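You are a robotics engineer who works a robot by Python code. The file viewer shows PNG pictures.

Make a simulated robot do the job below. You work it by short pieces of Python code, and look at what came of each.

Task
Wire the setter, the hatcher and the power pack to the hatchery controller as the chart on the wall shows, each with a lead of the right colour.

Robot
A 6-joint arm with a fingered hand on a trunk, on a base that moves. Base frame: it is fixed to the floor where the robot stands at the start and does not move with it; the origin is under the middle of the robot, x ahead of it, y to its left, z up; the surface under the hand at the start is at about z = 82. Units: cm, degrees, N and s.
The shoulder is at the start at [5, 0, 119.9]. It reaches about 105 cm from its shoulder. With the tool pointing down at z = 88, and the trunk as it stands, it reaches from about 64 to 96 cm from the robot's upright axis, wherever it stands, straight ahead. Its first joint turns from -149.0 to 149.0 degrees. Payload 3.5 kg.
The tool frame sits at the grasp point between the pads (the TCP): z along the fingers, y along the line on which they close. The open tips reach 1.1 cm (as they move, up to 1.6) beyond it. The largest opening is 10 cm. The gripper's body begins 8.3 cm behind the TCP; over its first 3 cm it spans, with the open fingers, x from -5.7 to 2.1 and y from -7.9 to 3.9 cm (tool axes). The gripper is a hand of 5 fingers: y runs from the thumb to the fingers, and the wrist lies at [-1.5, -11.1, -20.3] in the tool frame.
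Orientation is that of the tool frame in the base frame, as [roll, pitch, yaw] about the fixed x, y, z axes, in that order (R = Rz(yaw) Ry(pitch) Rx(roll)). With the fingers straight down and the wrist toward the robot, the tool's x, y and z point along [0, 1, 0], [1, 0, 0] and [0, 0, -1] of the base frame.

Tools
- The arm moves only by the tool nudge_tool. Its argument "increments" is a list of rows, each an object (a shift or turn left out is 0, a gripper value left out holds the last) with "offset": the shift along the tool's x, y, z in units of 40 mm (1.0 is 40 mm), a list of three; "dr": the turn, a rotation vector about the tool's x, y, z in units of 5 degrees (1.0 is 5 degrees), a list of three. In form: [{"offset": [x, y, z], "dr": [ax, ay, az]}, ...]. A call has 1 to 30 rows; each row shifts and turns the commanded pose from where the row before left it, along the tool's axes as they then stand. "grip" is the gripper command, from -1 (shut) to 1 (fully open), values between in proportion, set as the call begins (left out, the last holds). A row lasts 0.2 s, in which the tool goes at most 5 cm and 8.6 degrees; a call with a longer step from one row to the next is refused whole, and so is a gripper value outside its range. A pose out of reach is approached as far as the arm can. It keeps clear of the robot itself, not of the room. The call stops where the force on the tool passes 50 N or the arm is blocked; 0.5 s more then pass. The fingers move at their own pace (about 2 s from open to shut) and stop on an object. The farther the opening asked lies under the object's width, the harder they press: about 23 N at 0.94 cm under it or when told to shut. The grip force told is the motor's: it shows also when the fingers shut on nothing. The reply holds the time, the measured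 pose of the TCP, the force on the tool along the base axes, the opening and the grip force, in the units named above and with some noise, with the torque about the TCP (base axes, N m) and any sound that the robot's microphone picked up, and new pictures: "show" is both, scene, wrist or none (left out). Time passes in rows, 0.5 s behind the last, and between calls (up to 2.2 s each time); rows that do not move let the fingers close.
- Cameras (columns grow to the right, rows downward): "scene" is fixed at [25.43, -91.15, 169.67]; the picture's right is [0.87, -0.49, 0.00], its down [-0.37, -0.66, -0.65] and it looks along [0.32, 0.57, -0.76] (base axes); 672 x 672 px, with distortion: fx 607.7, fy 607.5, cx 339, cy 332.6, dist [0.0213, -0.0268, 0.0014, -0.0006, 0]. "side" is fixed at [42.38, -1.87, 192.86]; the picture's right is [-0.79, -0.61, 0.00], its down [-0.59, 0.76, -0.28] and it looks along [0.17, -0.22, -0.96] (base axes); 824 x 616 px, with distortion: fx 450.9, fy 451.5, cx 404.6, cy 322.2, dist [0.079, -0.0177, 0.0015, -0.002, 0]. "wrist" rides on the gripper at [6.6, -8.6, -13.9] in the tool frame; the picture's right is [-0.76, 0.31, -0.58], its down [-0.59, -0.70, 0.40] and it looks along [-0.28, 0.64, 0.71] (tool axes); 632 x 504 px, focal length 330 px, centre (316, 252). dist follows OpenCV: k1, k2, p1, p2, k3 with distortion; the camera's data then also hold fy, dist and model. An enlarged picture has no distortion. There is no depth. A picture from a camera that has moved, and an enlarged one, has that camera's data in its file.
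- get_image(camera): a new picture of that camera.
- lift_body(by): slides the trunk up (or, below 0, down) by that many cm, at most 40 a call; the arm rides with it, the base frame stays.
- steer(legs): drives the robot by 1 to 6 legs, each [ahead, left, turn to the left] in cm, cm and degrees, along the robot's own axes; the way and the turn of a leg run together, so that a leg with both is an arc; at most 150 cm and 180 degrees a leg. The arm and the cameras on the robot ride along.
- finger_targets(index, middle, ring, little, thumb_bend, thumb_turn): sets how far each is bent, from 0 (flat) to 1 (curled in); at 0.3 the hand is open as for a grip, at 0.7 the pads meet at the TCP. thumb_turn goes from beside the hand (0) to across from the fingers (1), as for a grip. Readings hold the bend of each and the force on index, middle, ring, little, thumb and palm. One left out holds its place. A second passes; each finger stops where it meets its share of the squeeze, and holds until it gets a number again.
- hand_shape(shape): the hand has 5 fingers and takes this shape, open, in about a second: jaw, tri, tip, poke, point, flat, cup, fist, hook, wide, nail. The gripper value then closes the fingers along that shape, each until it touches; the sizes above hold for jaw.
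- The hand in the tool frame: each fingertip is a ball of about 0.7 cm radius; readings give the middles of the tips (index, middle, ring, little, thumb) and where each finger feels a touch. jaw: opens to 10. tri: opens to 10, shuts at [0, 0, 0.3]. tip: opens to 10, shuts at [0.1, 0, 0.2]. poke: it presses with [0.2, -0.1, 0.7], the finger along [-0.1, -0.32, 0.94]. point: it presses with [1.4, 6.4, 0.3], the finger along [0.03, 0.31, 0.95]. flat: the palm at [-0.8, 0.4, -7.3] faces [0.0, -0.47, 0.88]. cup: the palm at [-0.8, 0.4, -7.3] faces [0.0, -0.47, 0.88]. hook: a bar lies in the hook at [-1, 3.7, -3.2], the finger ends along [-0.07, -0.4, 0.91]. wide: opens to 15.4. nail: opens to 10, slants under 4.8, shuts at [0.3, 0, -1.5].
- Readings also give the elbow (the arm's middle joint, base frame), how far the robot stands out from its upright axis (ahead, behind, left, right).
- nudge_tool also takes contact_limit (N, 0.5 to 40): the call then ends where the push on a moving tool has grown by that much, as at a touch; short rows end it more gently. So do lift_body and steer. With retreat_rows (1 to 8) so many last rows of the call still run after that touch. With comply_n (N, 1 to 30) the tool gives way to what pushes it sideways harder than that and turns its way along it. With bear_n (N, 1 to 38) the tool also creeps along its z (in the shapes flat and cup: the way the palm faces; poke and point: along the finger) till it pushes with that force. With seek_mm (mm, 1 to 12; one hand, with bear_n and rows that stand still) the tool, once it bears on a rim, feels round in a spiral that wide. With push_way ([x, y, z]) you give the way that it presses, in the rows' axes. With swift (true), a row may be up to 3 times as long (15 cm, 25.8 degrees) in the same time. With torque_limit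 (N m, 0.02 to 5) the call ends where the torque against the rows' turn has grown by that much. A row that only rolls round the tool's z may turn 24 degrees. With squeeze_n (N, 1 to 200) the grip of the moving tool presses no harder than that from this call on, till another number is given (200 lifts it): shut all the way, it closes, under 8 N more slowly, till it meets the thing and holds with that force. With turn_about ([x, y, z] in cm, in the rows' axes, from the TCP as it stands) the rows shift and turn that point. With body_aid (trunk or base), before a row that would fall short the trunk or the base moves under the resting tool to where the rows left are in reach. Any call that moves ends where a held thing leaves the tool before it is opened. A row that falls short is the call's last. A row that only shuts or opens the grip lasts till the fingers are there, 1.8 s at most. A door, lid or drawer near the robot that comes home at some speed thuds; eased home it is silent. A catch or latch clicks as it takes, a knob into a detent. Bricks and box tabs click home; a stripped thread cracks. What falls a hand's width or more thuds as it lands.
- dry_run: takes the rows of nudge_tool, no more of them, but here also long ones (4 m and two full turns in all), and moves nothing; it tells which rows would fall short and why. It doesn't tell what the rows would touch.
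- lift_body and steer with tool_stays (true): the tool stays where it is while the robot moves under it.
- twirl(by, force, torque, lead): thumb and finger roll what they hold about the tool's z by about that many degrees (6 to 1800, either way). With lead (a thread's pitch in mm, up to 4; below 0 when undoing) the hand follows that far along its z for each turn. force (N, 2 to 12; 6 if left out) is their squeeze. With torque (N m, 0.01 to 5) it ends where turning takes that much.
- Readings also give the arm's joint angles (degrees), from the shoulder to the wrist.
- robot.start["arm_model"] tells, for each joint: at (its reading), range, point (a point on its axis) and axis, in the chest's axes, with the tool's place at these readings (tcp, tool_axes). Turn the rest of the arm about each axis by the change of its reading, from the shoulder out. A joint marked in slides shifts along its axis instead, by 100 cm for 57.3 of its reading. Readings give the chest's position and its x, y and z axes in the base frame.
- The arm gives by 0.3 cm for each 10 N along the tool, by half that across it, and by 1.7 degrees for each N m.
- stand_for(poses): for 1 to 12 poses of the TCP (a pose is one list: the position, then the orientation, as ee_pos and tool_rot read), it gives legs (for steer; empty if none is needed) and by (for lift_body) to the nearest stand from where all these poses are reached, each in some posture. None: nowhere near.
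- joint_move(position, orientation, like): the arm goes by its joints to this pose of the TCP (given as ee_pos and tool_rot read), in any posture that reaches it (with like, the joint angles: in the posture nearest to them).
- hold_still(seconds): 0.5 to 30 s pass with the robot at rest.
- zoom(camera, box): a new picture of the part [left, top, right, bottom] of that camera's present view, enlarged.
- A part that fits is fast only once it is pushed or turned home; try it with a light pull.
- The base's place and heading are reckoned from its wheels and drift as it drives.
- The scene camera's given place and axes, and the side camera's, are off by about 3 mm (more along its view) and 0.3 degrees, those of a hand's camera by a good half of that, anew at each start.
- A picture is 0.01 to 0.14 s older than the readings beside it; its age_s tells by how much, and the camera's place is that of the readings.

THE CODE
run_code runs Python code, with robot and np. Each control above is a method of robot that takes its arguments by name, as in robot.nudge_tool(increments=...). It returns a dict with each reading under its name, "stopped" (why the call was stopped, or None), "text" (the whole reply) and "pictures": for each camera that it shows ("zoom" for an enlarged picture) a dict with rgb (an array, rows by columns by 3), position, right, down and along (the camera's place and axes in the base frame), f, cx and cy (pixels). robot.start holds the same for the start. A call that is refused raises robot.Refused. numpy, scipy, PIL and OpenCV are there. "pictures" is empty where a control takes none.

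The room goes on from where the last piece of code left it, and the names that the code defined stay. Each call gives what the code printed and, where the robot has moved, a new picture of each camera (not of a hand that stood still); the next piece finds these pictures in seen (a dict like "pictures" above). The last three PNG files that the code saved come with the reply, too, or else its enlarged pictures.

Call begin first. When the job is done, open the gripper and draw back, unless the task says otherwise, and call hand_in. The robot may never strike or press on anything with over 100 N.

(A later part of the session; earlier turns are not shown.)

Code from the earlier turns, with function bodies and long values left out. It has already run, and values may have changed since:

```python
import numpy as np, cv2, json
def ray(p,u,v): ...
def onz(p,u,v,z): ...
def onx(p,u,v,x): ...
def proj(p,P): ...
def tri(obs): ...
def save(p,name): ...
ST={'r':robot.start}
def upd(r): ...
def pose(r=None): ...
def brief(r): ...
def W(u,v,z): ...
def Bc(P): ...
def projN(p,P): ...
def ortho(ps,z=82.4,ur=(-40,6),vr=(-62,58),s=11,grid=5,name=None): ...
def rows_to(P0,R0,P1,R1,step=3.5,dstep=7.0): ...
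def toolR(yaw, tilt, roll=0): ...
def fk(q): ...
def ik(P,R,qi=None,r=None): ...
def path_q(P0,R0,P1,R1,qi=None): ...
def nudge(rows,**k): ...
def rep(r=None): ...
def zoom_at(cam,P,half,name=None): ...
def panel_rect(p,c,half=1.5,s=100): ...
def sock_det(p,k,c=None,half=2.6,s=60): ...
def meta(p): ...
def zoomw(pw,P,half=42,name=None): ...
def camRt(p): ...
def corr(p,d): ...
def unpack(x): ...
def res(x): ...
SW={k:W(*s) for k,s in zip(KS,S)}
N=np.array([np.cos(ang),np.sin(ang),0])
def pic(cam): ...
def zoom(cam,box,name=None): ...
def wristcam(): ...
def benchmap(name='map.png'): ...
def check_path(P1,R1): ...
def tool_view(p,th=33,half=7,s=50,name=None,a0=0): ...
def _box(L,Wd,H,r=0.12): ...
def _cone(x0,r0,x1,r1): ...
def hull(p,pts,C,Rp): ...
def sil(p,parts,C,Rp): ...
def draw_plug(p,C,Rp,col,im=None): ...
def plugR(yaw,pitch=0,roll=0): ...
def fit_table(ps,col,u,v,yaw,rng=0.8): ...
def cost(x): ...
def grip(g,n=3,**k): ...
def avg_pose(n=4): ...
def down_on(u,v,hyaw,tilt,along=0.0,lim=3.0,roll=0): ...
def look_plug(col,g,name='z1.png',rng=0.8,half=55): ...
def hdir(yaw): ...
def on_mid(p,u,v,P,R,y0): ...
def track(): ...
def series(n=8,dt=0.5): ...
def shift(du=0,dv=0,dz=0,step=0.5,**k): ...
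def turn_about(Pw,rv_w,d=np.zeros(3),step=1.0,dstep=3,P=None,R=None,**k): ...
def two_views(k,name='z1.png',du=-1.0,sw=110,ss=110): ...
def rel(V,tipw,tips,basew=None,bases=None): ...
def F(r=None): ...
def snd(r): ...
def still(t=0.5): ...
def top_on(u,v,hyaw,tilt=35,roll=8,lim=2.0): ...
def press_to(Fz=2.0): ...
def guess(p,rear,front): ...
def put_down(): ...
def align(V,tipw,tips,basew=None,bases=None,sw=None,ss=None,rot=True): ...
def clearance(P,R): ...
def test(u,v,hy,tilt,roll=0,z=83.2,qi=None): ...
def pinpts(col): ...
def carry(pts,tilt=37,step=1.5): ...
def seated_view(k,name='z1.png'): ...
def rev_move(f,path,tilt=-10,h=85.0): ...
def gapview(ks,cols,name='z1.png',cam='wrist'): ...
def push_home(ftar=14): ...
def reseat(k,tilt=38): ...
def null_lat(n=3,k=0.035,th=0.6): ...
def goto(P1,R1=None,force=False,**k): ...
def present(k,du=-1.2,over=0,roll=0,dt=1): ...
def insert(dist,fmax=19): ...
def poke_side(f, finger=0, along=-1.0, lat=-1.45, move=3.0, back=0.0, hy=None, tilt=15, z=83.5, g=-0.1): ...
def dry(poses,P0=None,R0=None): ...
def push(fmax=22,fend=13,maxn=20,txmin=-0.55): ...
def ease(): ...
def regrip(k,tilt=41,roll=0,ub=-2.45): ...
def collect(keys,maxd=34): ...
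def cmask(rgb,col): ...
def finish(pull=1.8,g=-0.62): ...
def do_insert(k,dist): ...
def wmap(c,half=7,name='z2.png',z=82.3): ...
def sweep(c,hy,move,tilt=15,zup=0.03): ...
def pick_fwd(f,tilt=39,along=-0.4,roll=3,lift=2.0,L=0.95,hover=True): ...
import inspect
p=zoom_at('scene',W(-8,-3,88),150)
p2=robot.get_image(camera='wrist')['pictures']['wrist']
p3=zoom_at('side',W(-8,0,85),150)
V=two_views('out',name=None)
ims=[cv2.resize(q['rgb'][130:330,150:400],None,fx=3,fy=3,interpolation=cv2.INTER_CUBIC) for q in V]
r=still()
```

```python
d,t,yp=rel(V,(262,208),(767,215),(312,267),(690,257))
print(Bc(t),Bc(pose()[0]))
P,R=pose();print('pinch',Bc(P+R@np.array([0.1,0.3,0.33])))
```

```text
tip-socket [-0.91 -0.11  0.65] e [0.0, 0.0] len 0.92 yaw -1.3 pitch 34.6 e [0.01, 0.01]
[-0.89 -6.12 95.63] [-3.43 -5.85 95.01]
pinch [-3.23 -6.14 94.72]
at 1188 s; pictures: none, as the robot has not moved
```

```python
shift(du=0.3,dv=0.11,dz=-0.5,step=0.15);still();rep()
V=two_views('out',name=None);V[0]['sock']=proj(V[0],SW['out']);print(V[0]['sock'])
def big(V,name='z1.png'):
    ims=[]
    for q in V:
        im=q['rgb'].copy()
        ims.append(im)
    save(np.hstack(ims),name)
big(V)
```

```text
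t=1192 uvz [-3.02 -5.89 94.48] yaw 2.7 tilt 16.2 F [ 0.06  0.43 -0.13] gap 0.9 ff [10.9, 0.0, 0.1, 0.0, 11.0, 0.0] q [23.6, 84.8, 0.0, 11.5, -37.0, -68.3, 96.8] 
socket px [173.13 197.53] [844.96 236.24] 0.22 0.5 tri [-0.02 -0.06  0.08]
[165.42 203.53]
at 1192 s; pictures: scene, wrist, side, z1.png
```

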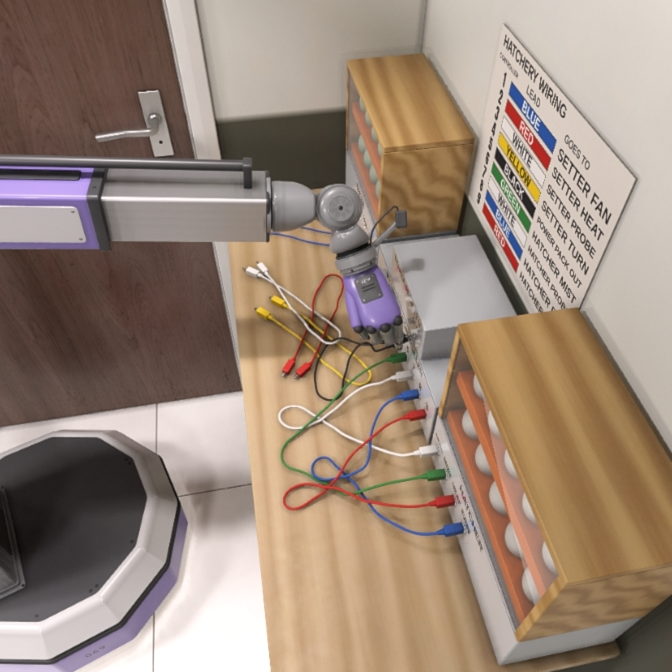

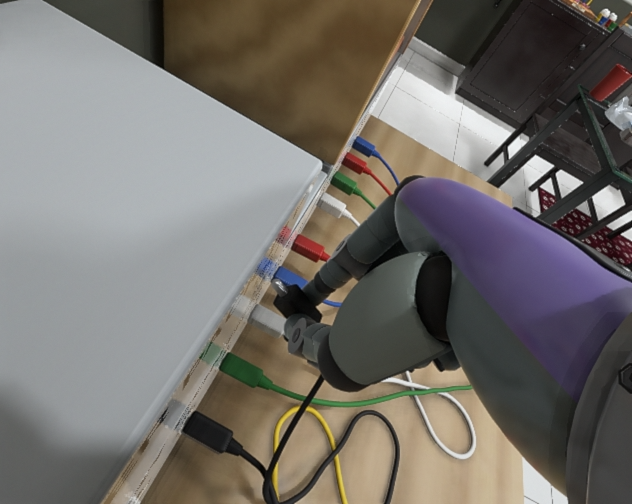

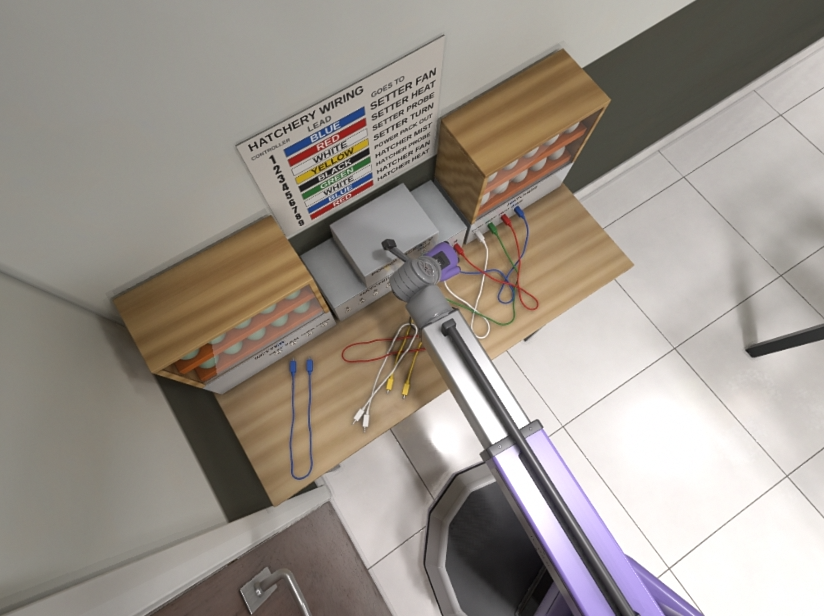

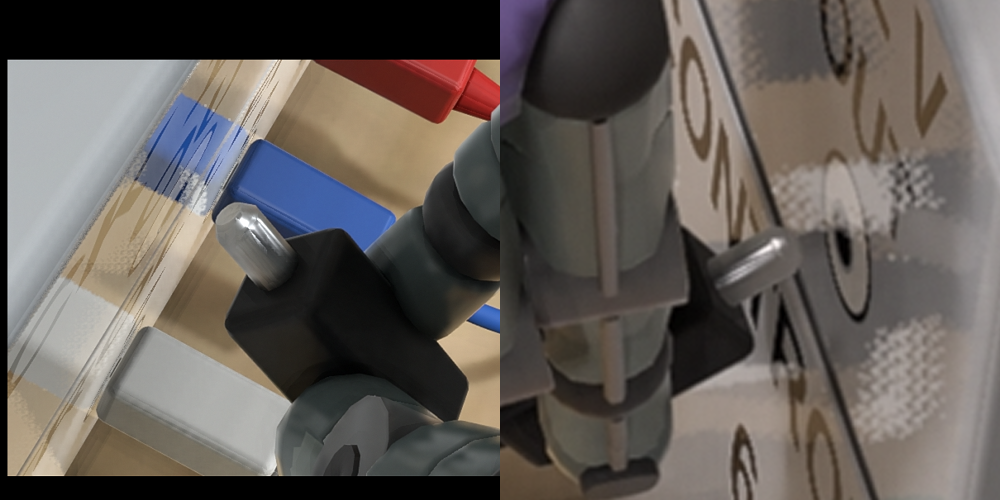

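```python
d,t,yp=rel(V,(229,214),(790,243),(278,272),(716,287))
ax=np.array([np.cos(np.radians(yp[1])),0,np.sin(np.radians(yp[1]))]);c=d-0.25*ax;print(c)
shift(du=0.15,dv=-c[1],dz=-c[2],step=0.12);still();rep()
r=shift(du=0.75,step=0.08,contact_limit=1.8);still();rep();print(r['stopped'],ST['r']['fingertips'][0],ST['r']['fingertips'][4])
V=two_views('out',name=None);V[0]['sock']=proj(V[0],SW['out']);big(V)
```

```text
tip-socket [-0.64 -0.14  0.19] e [0.0, 0.0] len 0.92 yaw -0.1 pitch 36.2 e [0.0, 0.0]
[-0.84 -0.14  0.04]
t=1193 uvz [-2.86 -5.72 94.44] yaw 2.6 tilt 16.2 F [ 0.47  0.15 -0.25] gap 0.9 ff [10.9, 0.0, 0.1, 0.0, 11.1, 0.0] q [23.4, 84.8, 0.0, 11.7, -37.0, -68.5, 96.9] 
t=1196 uvz [-2.52 -5.59 94.52] yaw 2.6 tilt 16.2 F [-0.29 -0.42 -0.33] gap 0.9 ff [9.6, 0.0, 0.0, 0.0, 9.7, 0.0] q [23.4, 84.8, 0.0, 11.9, -37.0, -68.5, 97.0] 
stopped in row 8: the force on the tool changed by as much as was asked; the commanded pose now lies on the row's line, as far along as the tool got [0.06, 1.43, 0.32] [0.16, -0.72, 0.21]
socket px [159.34 210.1 ] [845.2  235.54] 0.26 0.33 tri [ 0.04  0.06 -0.07]
at 1196 s; pictures: scene, wrist, side, z1.png
```

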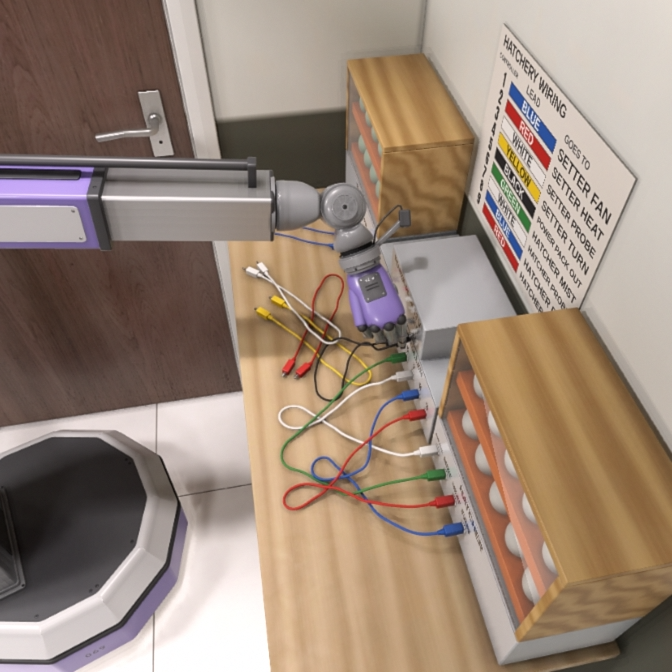

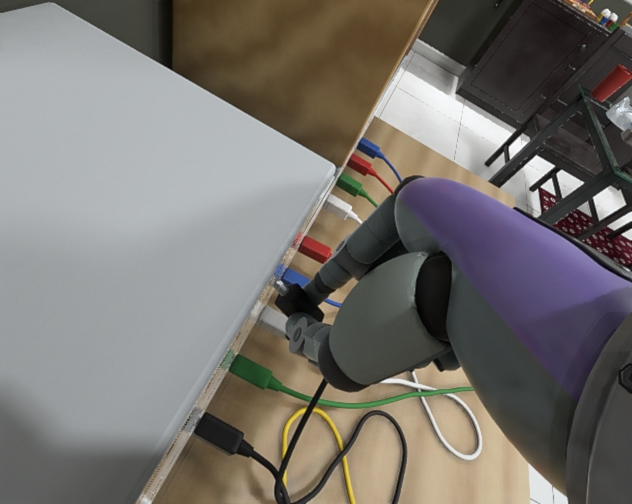

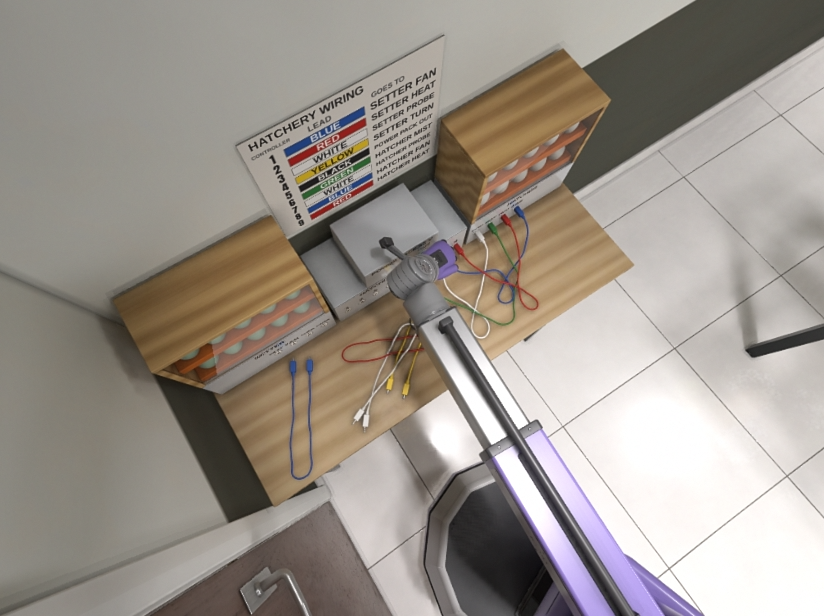

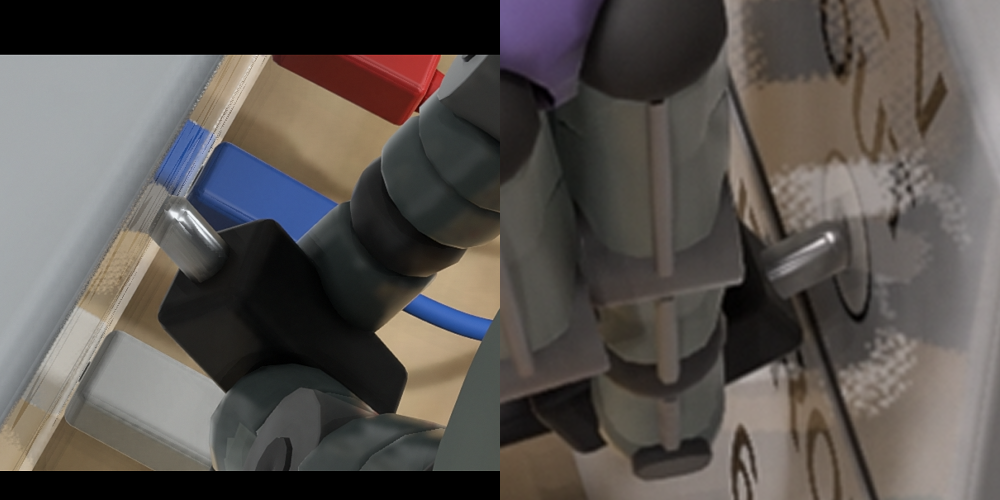

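```python
def lev(n,dz=0.14,ft=1.8):
    for i in range(n):
        f=F();du=float(np.clip((ft+f[0])*0.035,-0.12,0.08))
        r=shift(du=du,dv=float(np.clip(f[1]*0.03,-.04,.04)),dz=dz,step=0.1);s=snd(r);r=still();print(Bc(pose()[0]),F(),r['finger forces'][0],r['fingertips'][0],r['fingertips'][4],s)
shift(du=0.07,step=0.07);still();print(F())
lev(3)
V=two_views('out',name=None);V[0]['sock']=proj(V[0],SW['out']);big(V)
```

```text
[-1.46  0.45 -0.96]
[-2.46 -5.43 94.65] [-1.55  0.77 -0.97] 11.6 [0.06, 1.43, 0.32] [0.02, -0.58, 0.04] []
[-2.54 -5.6  94.69] [-2.03  0.59 -0.97] 10.5 [0.1, 1.25, 0.33] [0.08, -0.69, 0.12] []
[-2.5  -5.53 94.81] [-2.5   0.77 -1.28] 19.1 [0.19, 1.28, 0.31] [0.02, -0.46, 0.1] []
socket px [169.48 195.24] [845.28 234.59] 0.16 0.37 tri [ 0.01 -0.05  0.09]
at 1201 s; pictures: scene, wrist, side, z1.png
```

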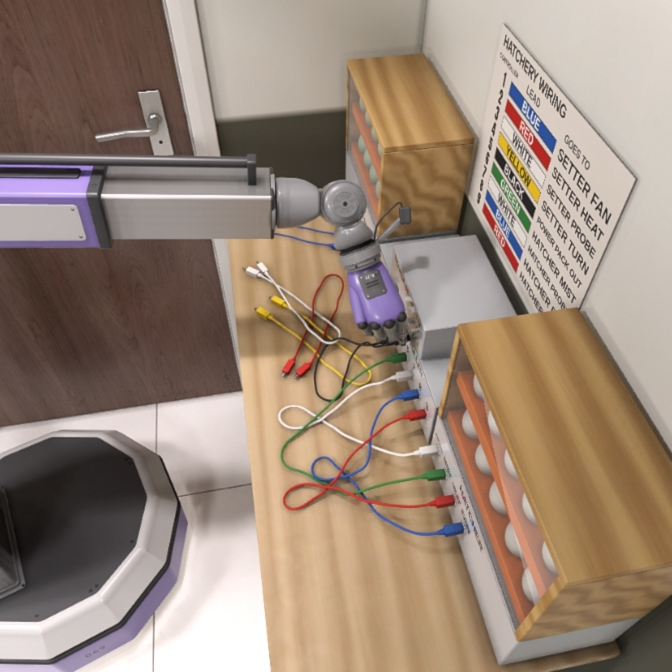

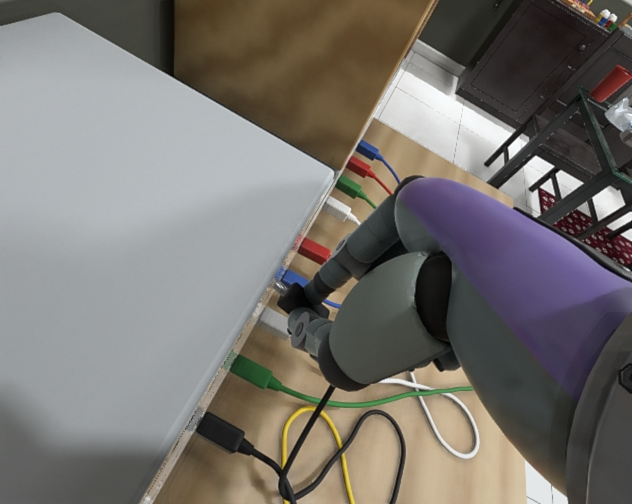

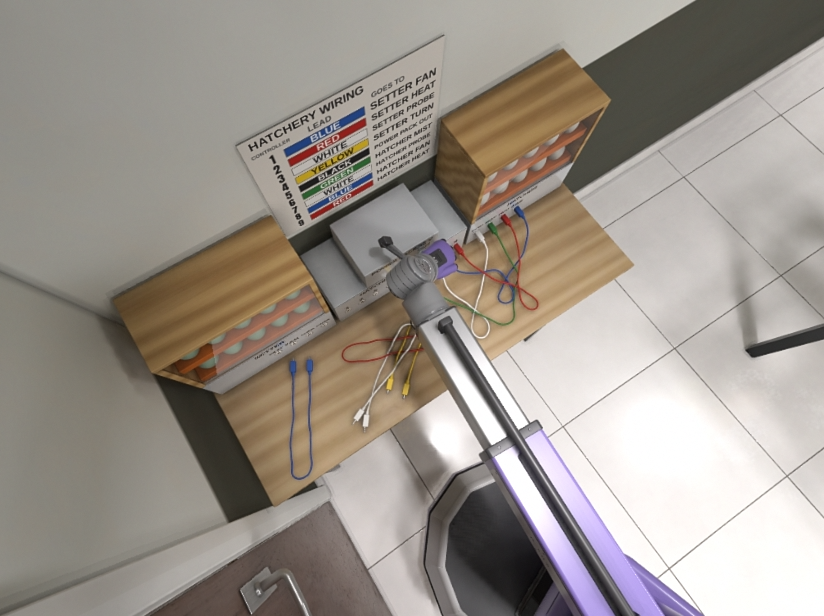

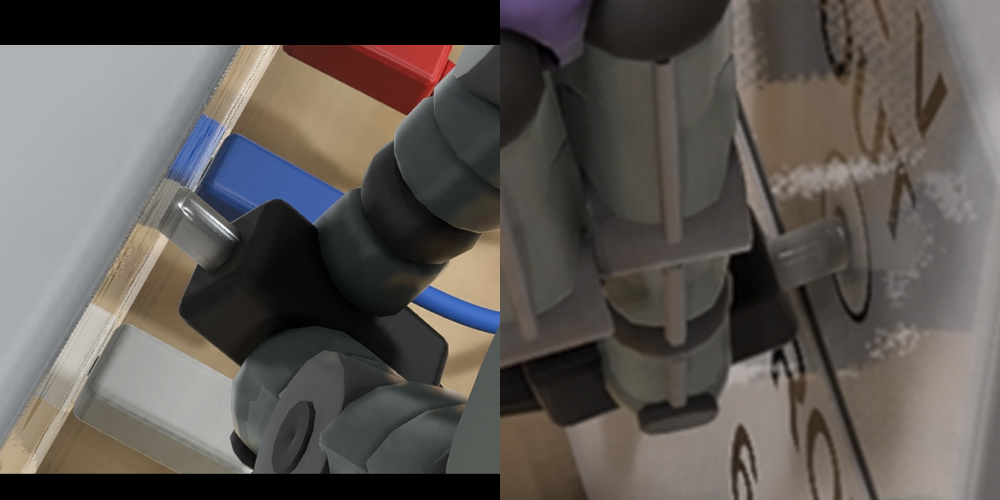

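```python
d,t,yp=rel(V,(168,205),(850,243),(224,252),(778,265))
r=still();rep();print(r['fingertips'],r['touch'])
P,R=pose();print([Bc(P+R@np.array(x)) for x in (r['touch'][0],r['touch'][4])])
save(zoomw(wristcam(),SW['out']-N*2,60)['rgb'],'z2.png')
```

```text
tip-socket [ 0.01 -0.06 -0.08] e [0.05, 0.05] len 0.78 yaw -2.6 pitch 16.8 e [0.05, 0.05]
t=1204 uvz [-2.48 -5.53 94.82] yaw 2.6 tilt 16.2 F [-1.28  0.21 -0.2 ] gap 0.74 ff [9.0, 0.0, 0.0, 0.0, 9.3, 0.1] q [23.3, 85.2, 0.0, 11.9, -37.0, -68.8, 96.9] 
[[0.1, 1.29, 0.3], [-0.8, -1.59, -5.01], [-2.33, -1.87, -5.63], [-3.17, -1.73, -6.32], [0.26, -0.7, 0.23]] [[0.07, 1.22, 0.34], None, None, None, [0.2, -0.07, 0.23]]
[array([-2.26, -6.74, 94.5 ]), array([-2.23, -5.45, 94.66])]
at 1204 s; pictures: scene, wrist, side, z2.png
```

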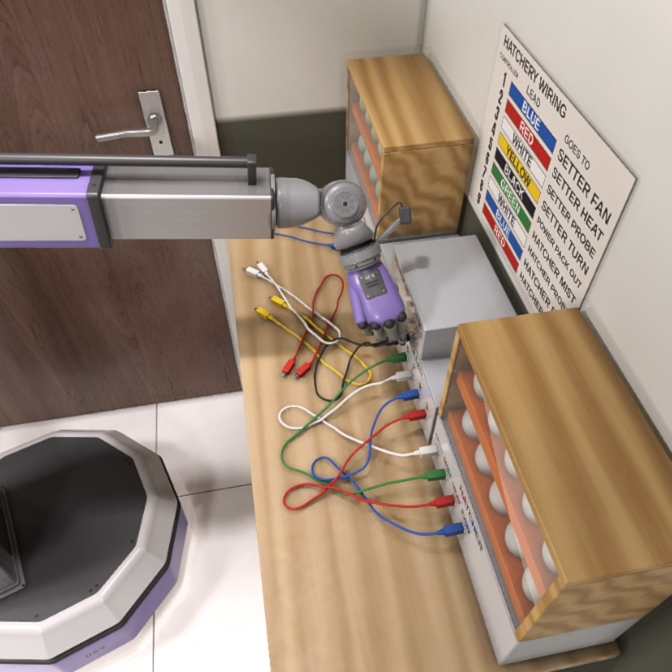

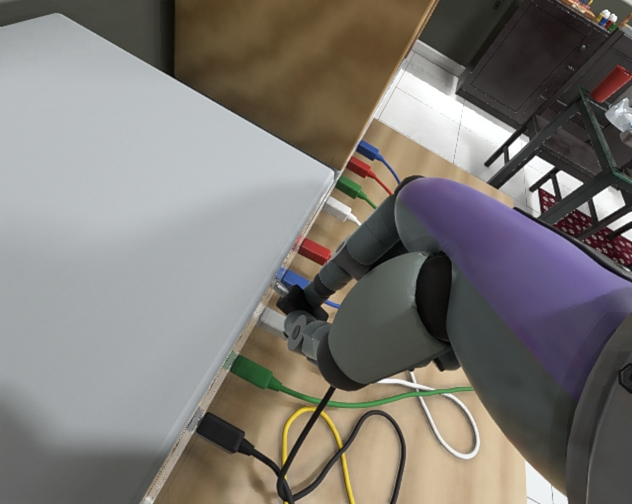

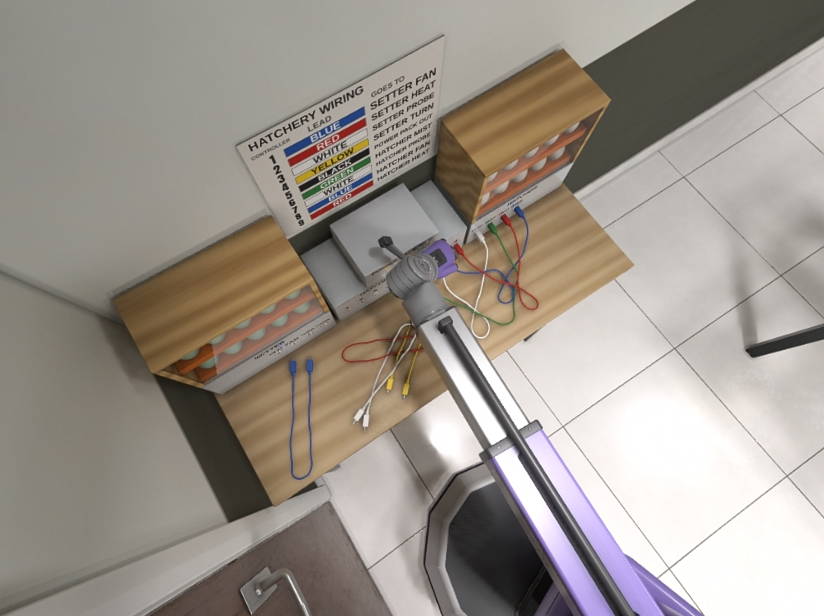

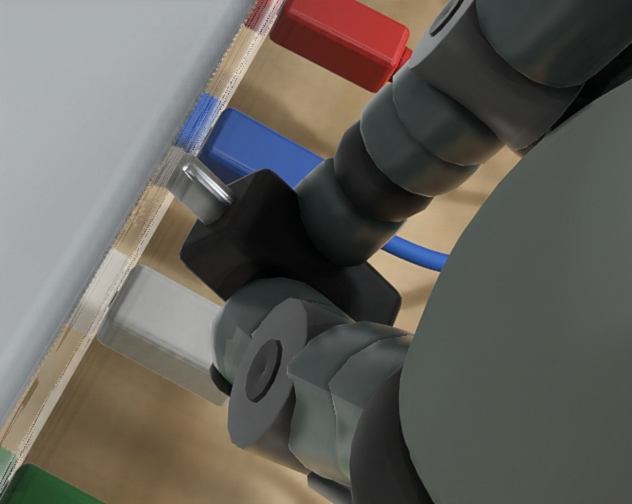

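```python
lev(3,ft=2.0)
V=two_views('out',name=None);V[0]['sock']=proj(V[0],SW['out']);big(V)
```

```text
[-2.47 -5.57 94.98] [-1.35  0.3  -0.73] 9.0 [0.1, 1.29, 0.3] [0.1, -0.73, 0.15] []
[-2.49 -5.66 95.04] [-0.91  0.51 -1.17] 9.0 [0.1, 1.29, 0.3] [0.17, -0.71, 0.21] []
[-2.29 -5.52 95.3 ] [-1.57 -0.57 -1.06] 13.8 [0.12, 1.31, 0.26] [0.16, -0.59, 0.12] []
socket px [170.76 194.59] [845.43 235.37] 0.26 0.55 tri [-0.   -0.07  0.09]
at 1208 s; pictures: scene, wrist, side, z1.png
```

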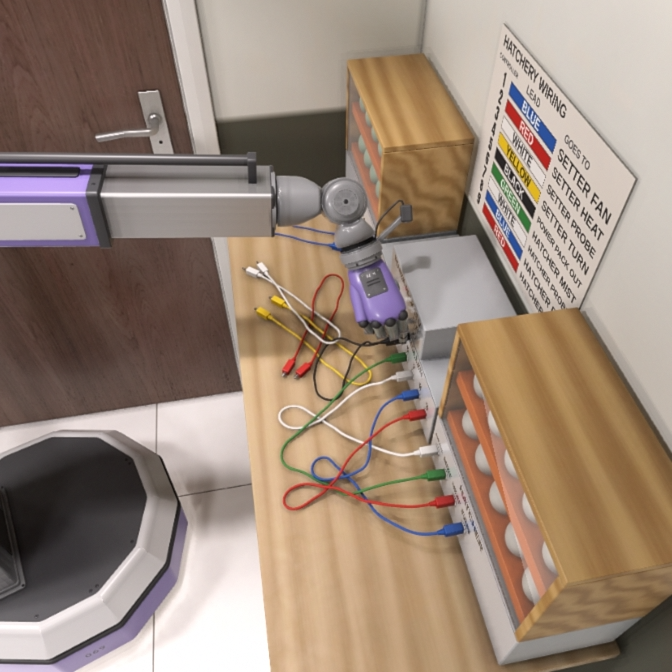

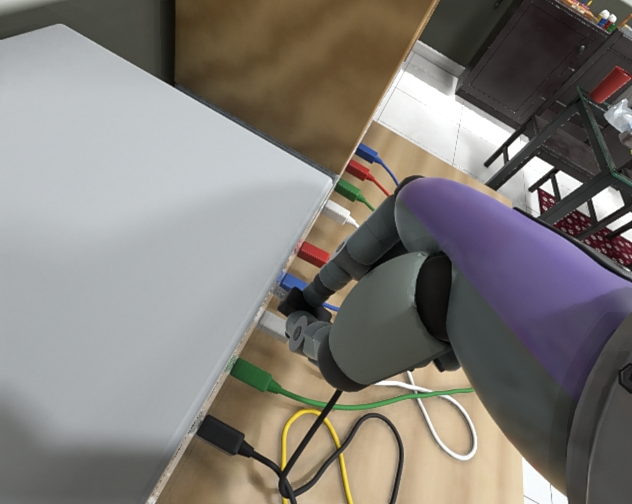

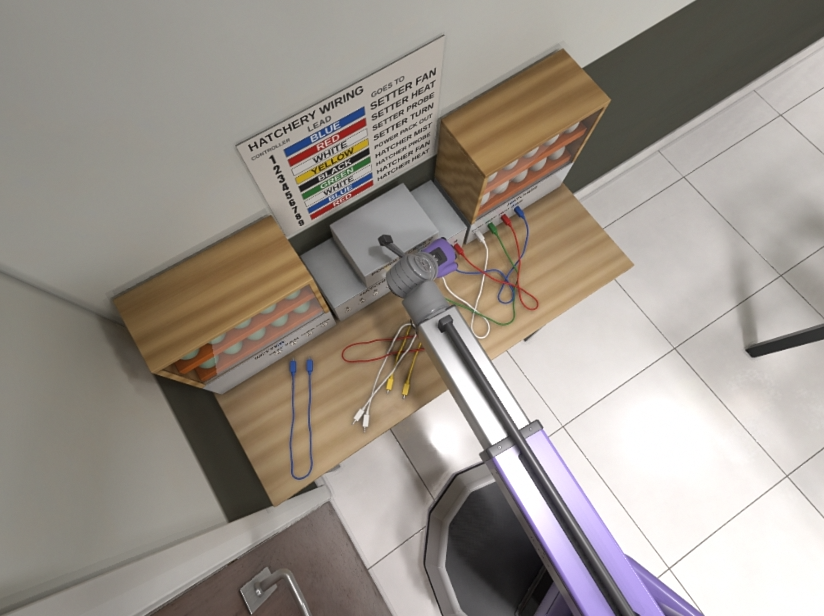

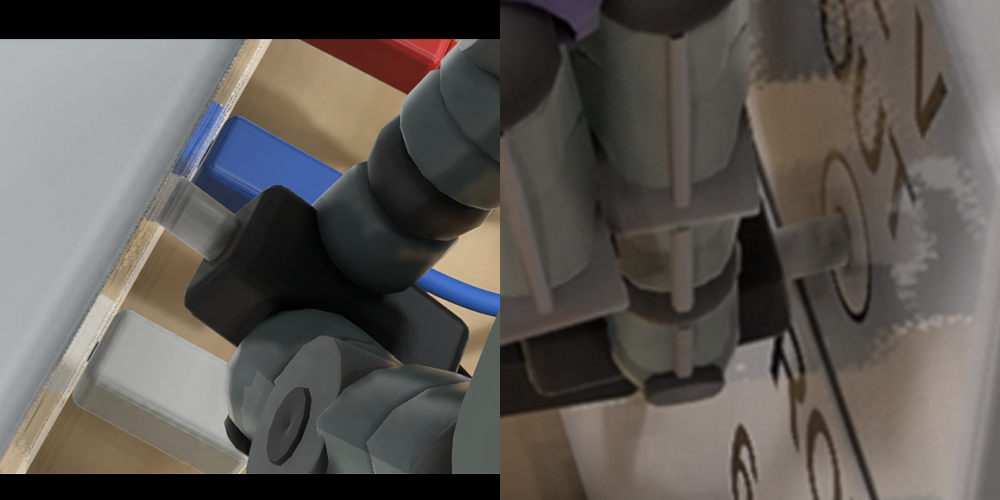

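```python
d,t,yp=rel(V,(165,203),(850,240),(224,239),(781,253))
for i in range(4):
    f=F()
    r=shift(du=0.14,dv=float(np.clip(f[1]*0.025,-.04,.04)),dz=0.0,step=0.1);s=snd(r);r=still();print(Bc(pose()[0]),F(),r['finger forces'][0],r['fingertips'][0],r['fingertips'][4],s+snd(r))
    if F()[0]<-6: break
V=two_views('out',name=None);V[0]['sock']=proj(V[0],SW['out']);big(V)
```

```text
tip-socket [ 0.03 -0.03 -0.04] e [0.03, 0.03] len 0.73 yaw -0.4 pitch 4.4 e [0.02, 0.02]
[-2.35 -5.46 95.26] [-2.66 -0.15 -0.56] 19.2 [0.09, 1.28, 0.34] [0.04, -0.46, 0.11] []
[-2.19 -5.6  95.2 ] [-3.44 -0.2  -0.47] 19.5 [0.09, 1.28, 0.34] [-0.04, -0.44, 0.07] []
[-1.92 -5.65 95.36] [-5.93  0.02 -0.53] 19.8 [0.09, 1.28, 0.34] [-0.1, -0.47, 0.08] []
[-1.89 -5.67 95.34] [-7.46 -0.23  0.  ] 19.2 [0.09, 1.28, 0.34] [-0.1, -0.47, 0.08] []
socket px [212.26 120.48] [845.3 235.1] 0.11 0.52 tri [-0.1  -0.63  0.78]
at 1214 s; pictures: scene, wrist, side, z1.png
```

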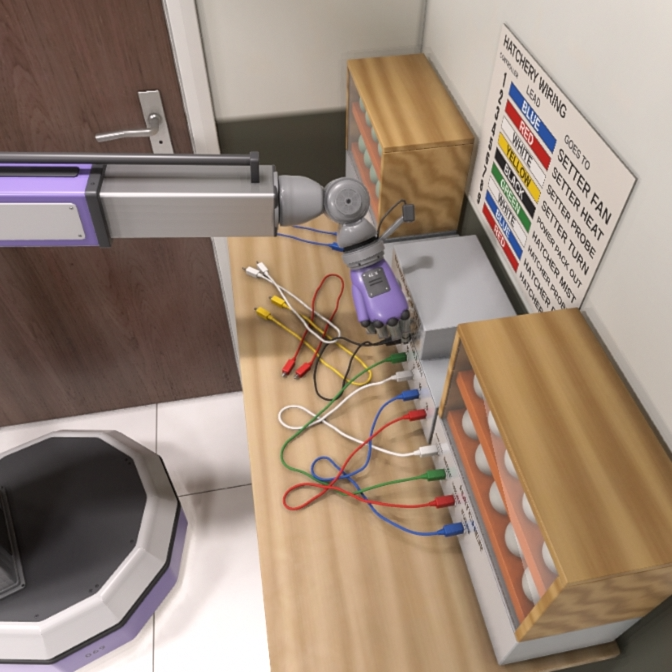

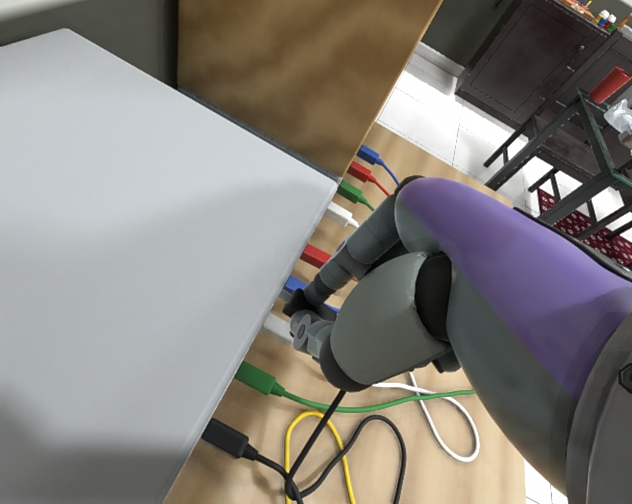

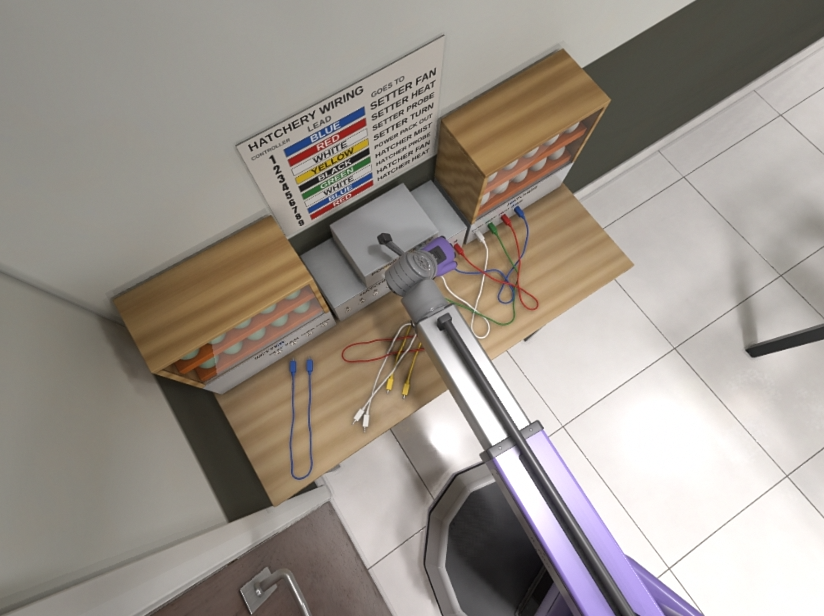

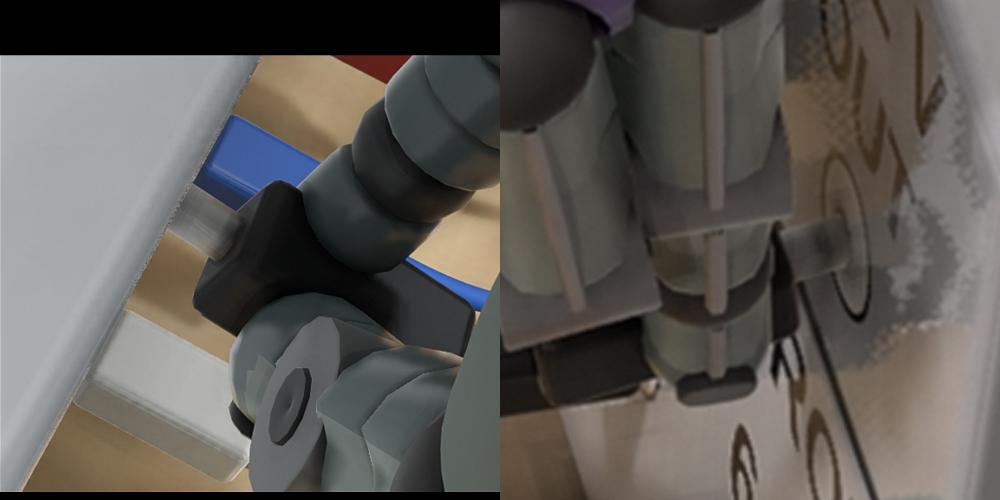

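```python
shift(du=-0.12,step=0.1);still();rep()
V=two_views('out',name=None,du=-1.8);V[0]['sock']=proj(V[0],SW['out'])
ims=[]
for q in V:
    im=q['rgb'].copy()
    a=proj(q,SW['out']-N*5);b=proj(q,SW['out'])
    for t_ in np.arange(0,1.01,0.05): cv2.circle(im,tuple(np.round((b+(a-b)*t_)*16).astype(int)),20,(255,0,255),-1,cv2.LINE_AA,4)
    im=(255*(im/255.)**0.6).astype(np.uint8)
    ims.append(cv2.resize(im,None,fx=1.5,fy=1.5,interpolation=cv2.INTER_CUBIC))
save(np.hstack(ims),'z1.png')
```

```text
t=1215 uvz [-1.92 -5.67 95.37] yaw 2.5 tilt 16.1 F [-6.29 -0.15 -0.7 ] gap 0.79 ff [19.0, 0.0, 0.0, 0.0, 19.7, 0.0] q [23.3, 85.6, 0.0, 12.2, -36.9, -69.3, 96.6] 
socket px [125.78 117.42] [919.47 224.04] 0.11 0.53 tri [-0.06 -0.37  0.47]
at 1215 s; pictures: scene, wrist, side, z1.png
```

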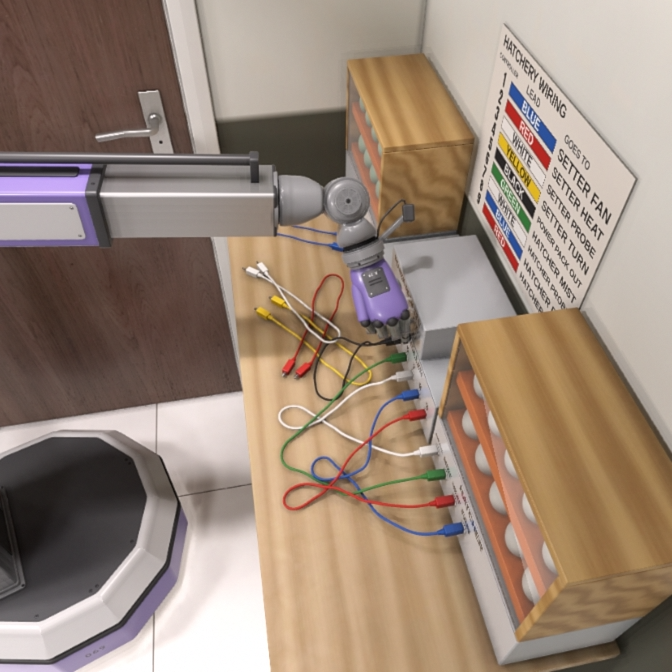

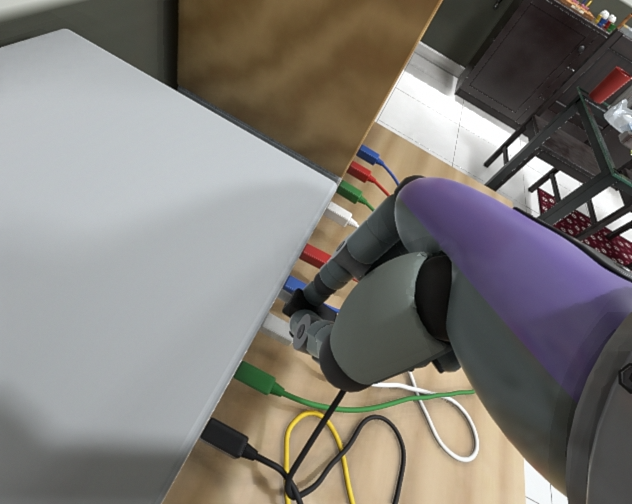

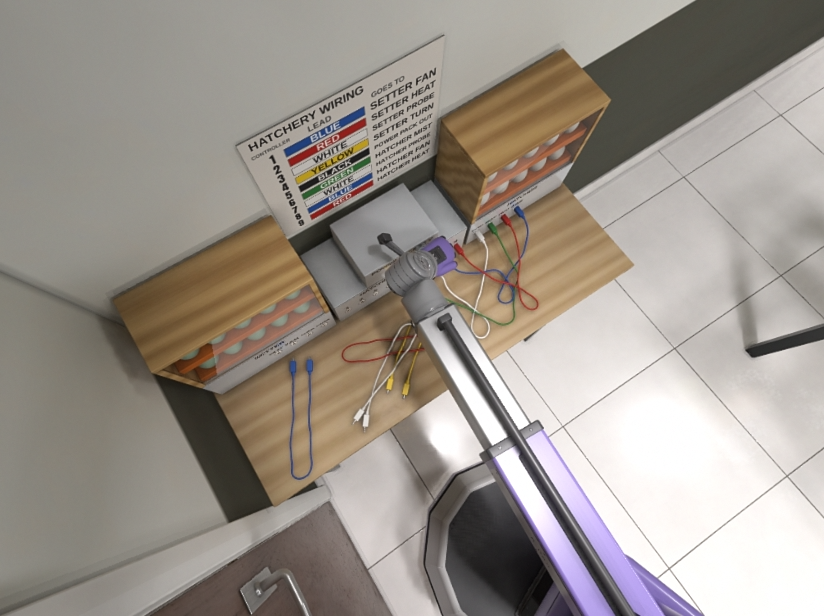

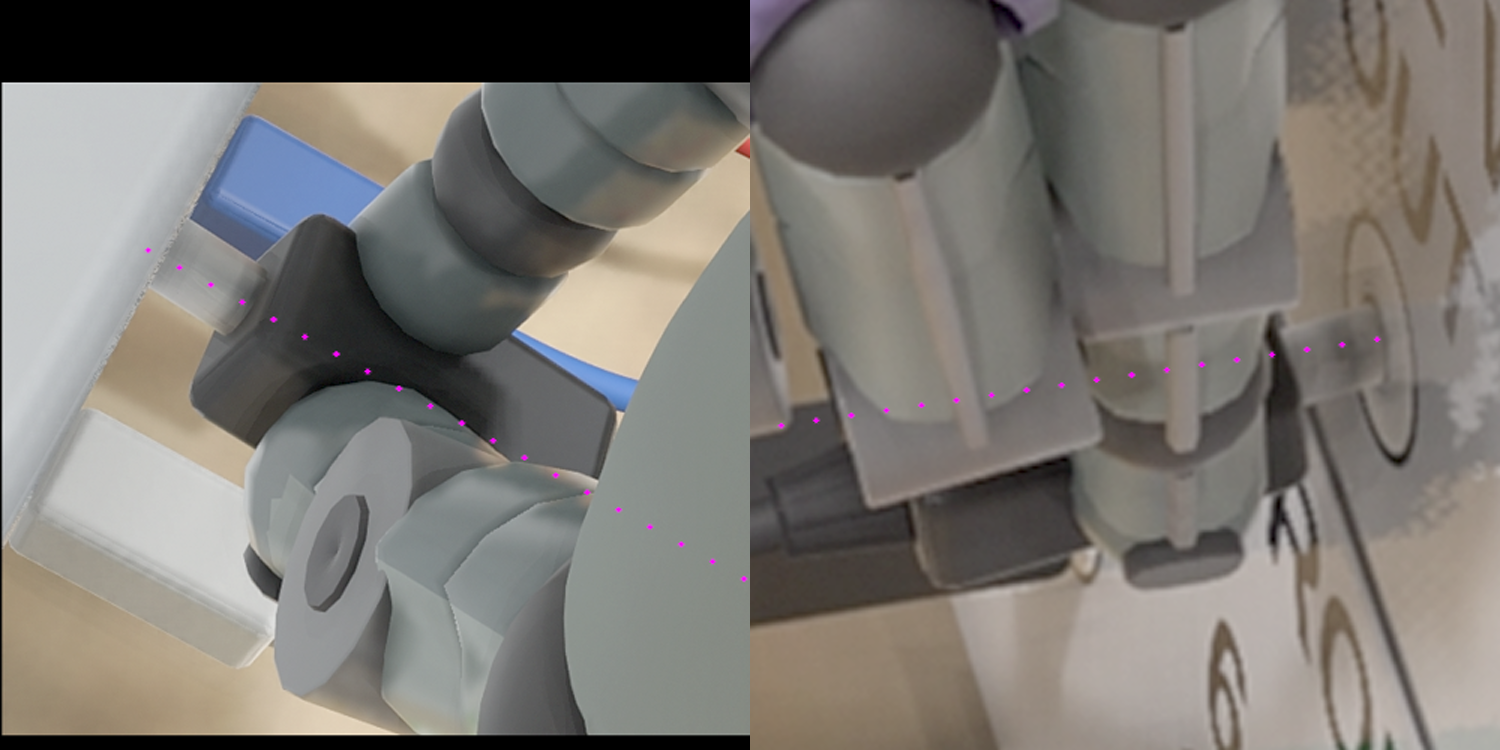

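```python
def view2(k,du=-1.8,name='z1.png',sc=1.3):
    V=two_views(k,name=None,du=du);ims=[]
    for q in V:
        im=q['rgb'].copy();q['sock']=proj(q,SW[k])
        a=proj(q,SW[k]-N*5);b=proj(q,SW[k])
        for t_ in np.arange(0,1.01,0.05): cv2.circle(im,tuple(np.round((b+(a-b)*t_)*16).astype(int)),20,(255,0,255),-1,cv2.LINE_AA,4)
        im=(255*(im/255.)**0.6).astype(np.uint8)
        ims.append(cv2.resize(im,None,fx=sc,fy=sc,interpolation=cv2.INTER_CUBIC))
    save(np.hstack(ims),name);return V
shift(du=-0.14,step=0.1);still();print(F())
lev(3,dz=0.11,ft=3.0)
V=view2('out',sc=1.5)
```

```text
[-3.93  1.49 -0.93]
[-2.21 -5.52 95.31] [-3.88  1.22 -1.51] 18.5 [0.09, 1.28, 0.34] [0.14, -0.52, 0.04] []
[-2.15 -5.37 95.6 ] [-4.2   0.48 -2.5 ] 18.3 [0.09, 1.28, 0.34] [0.16, -0.61, 0.08] []
[-2.18 -5.44 95.63] [-3.54  1.41 -3.1 ] 18.0 [0.09, 1.28, 0.34] [0.16, -0.61, 0.08] []
socket px [106.3  152.13] [919.24 224.33] 0.14 0.57 tri [-0.01 -0.1   0.14]
at 1219 s; pictures: scene, wrist, side, z1.png
```

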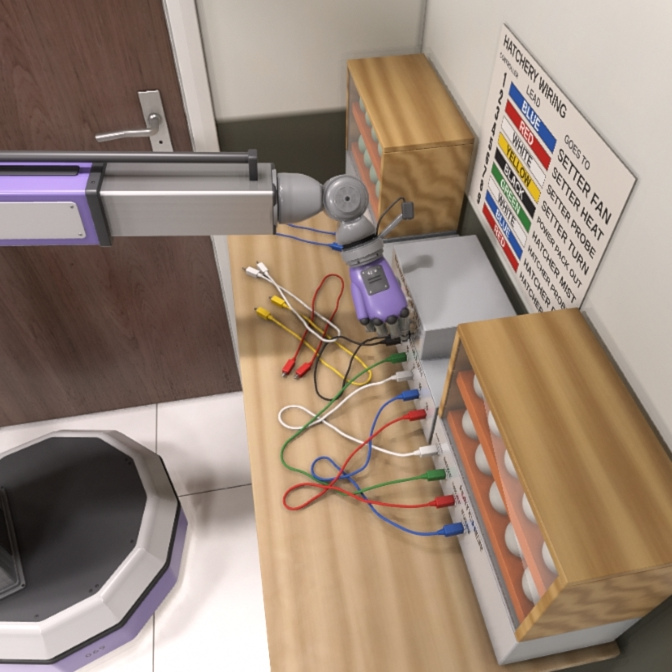

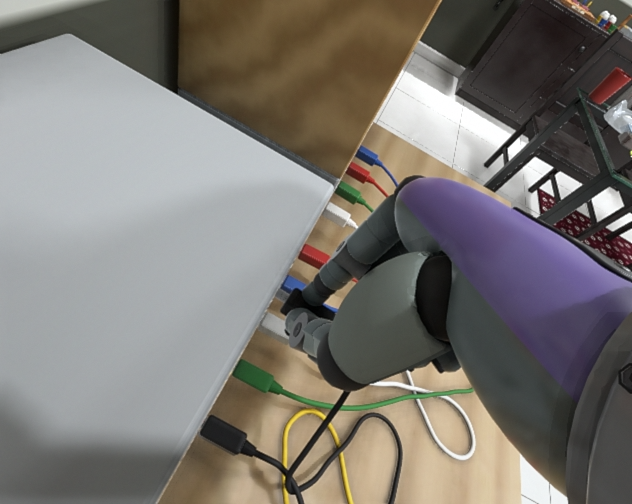

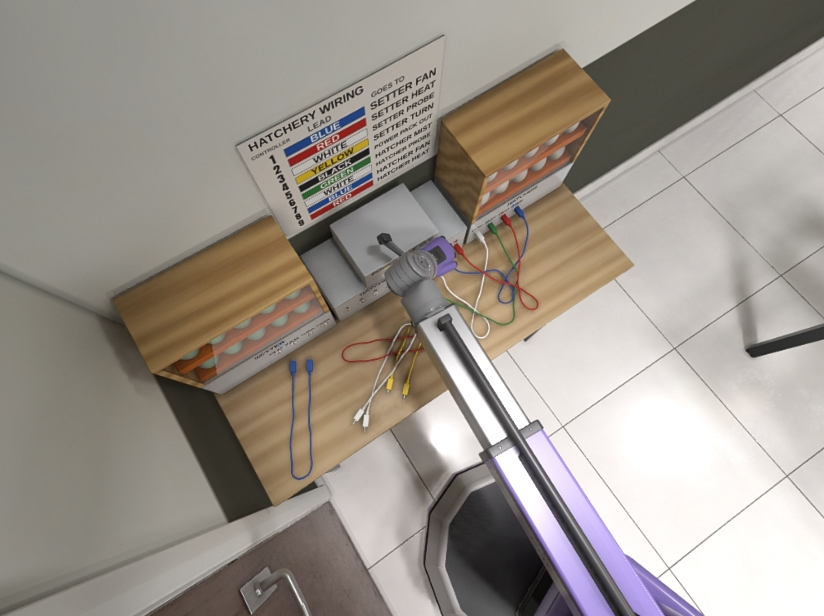

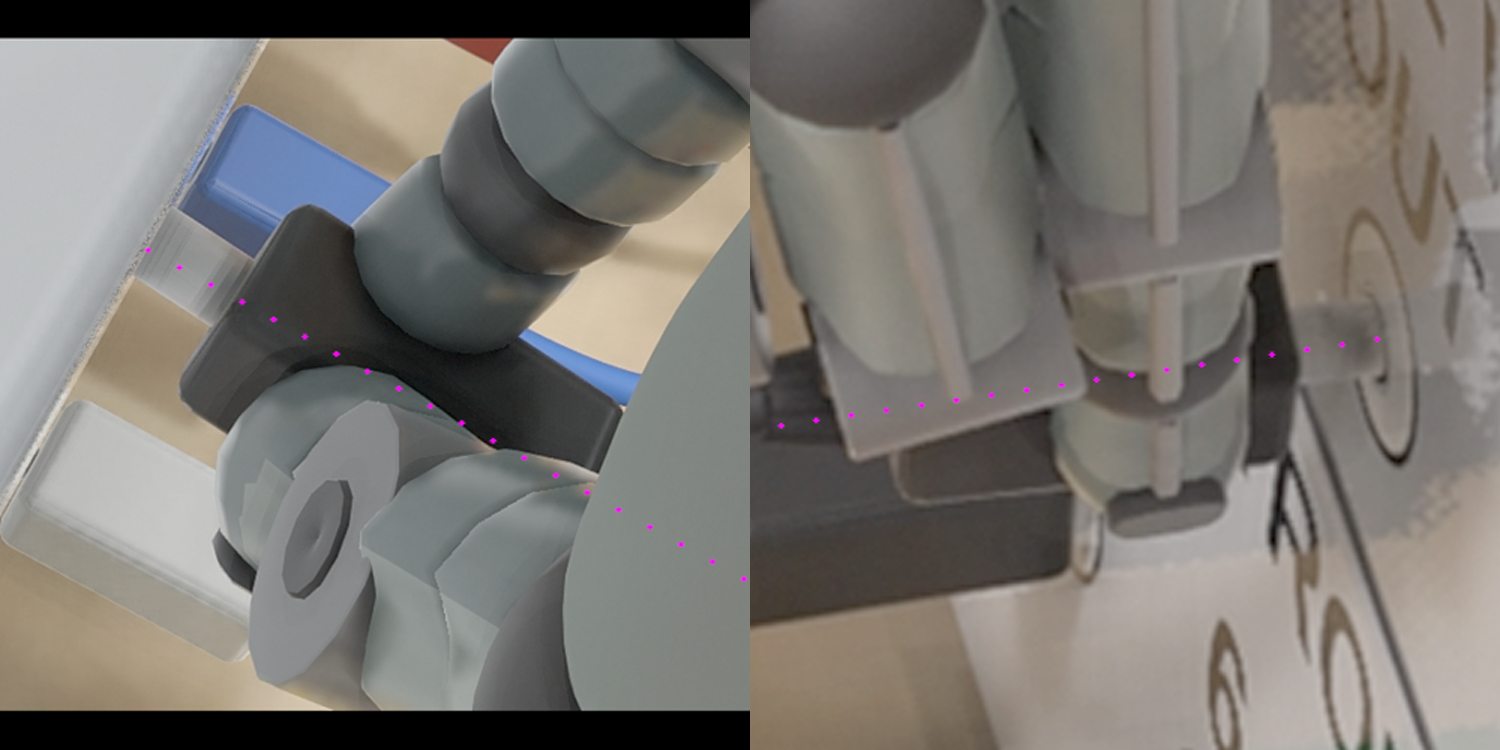

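```python
shift(dz=-0.07,step=0.07);still();print(F())
for i in range(5):
    f=F()
    r=shift(du=0.14,dv=float(np.clip(f[1]*0.015,-.03,.03)),dz=float(np.clip((f[2]+1.2)*0.02,-.03,.03)),step=0.1);s=snd(r);r=still();print(Bc(pose()[0]),F(),r['finger forces'][0],r['fingertips'][0],r['fingertips'][4],s+snd(r))
    if F()[0]<-10: break
V=view2('out',sc=1.5)
```

```text
[-2.78  1.26 -2.56]
[-2.09 -5.44 95.58] [-5.05  0.55 -2.07] 19.5 [0.09, 1.28, 0.34] [0.11, -0.56, 0.11] []
[-2.06 -5.44 95.56] [-5.8   0.11 -1.21] 19.6 [0.09, 1.28, 0.34] [0.11, -0.56, 0.11] []
[-2.02 -5.49 95.6 ] [-7.35 -1.1  -1.71] 20.8 [0.09, 1.28, 0.34] [0.11, -0.56, 0.11] []
[-1.86 -5.55 95.7 ] [-8.46 -0.38 -1.65] 20.4 [0.09, 1.28, 0.34] [0.01, -0.45, 0.1] []
[-1.91 -5.49 95.54] [-10.22  -0.65  -1.6 ] 20.2 [0.09, 1.28, 0.34] [0.01, -0.45, 0.1] []
socket px [133.59 104.43] [919.09 223.7 ] 0.1 0.49 tri [-0.08 -0.47  0.59]
at 1226 s; pictures: scene, wrist, side, z1.png
```

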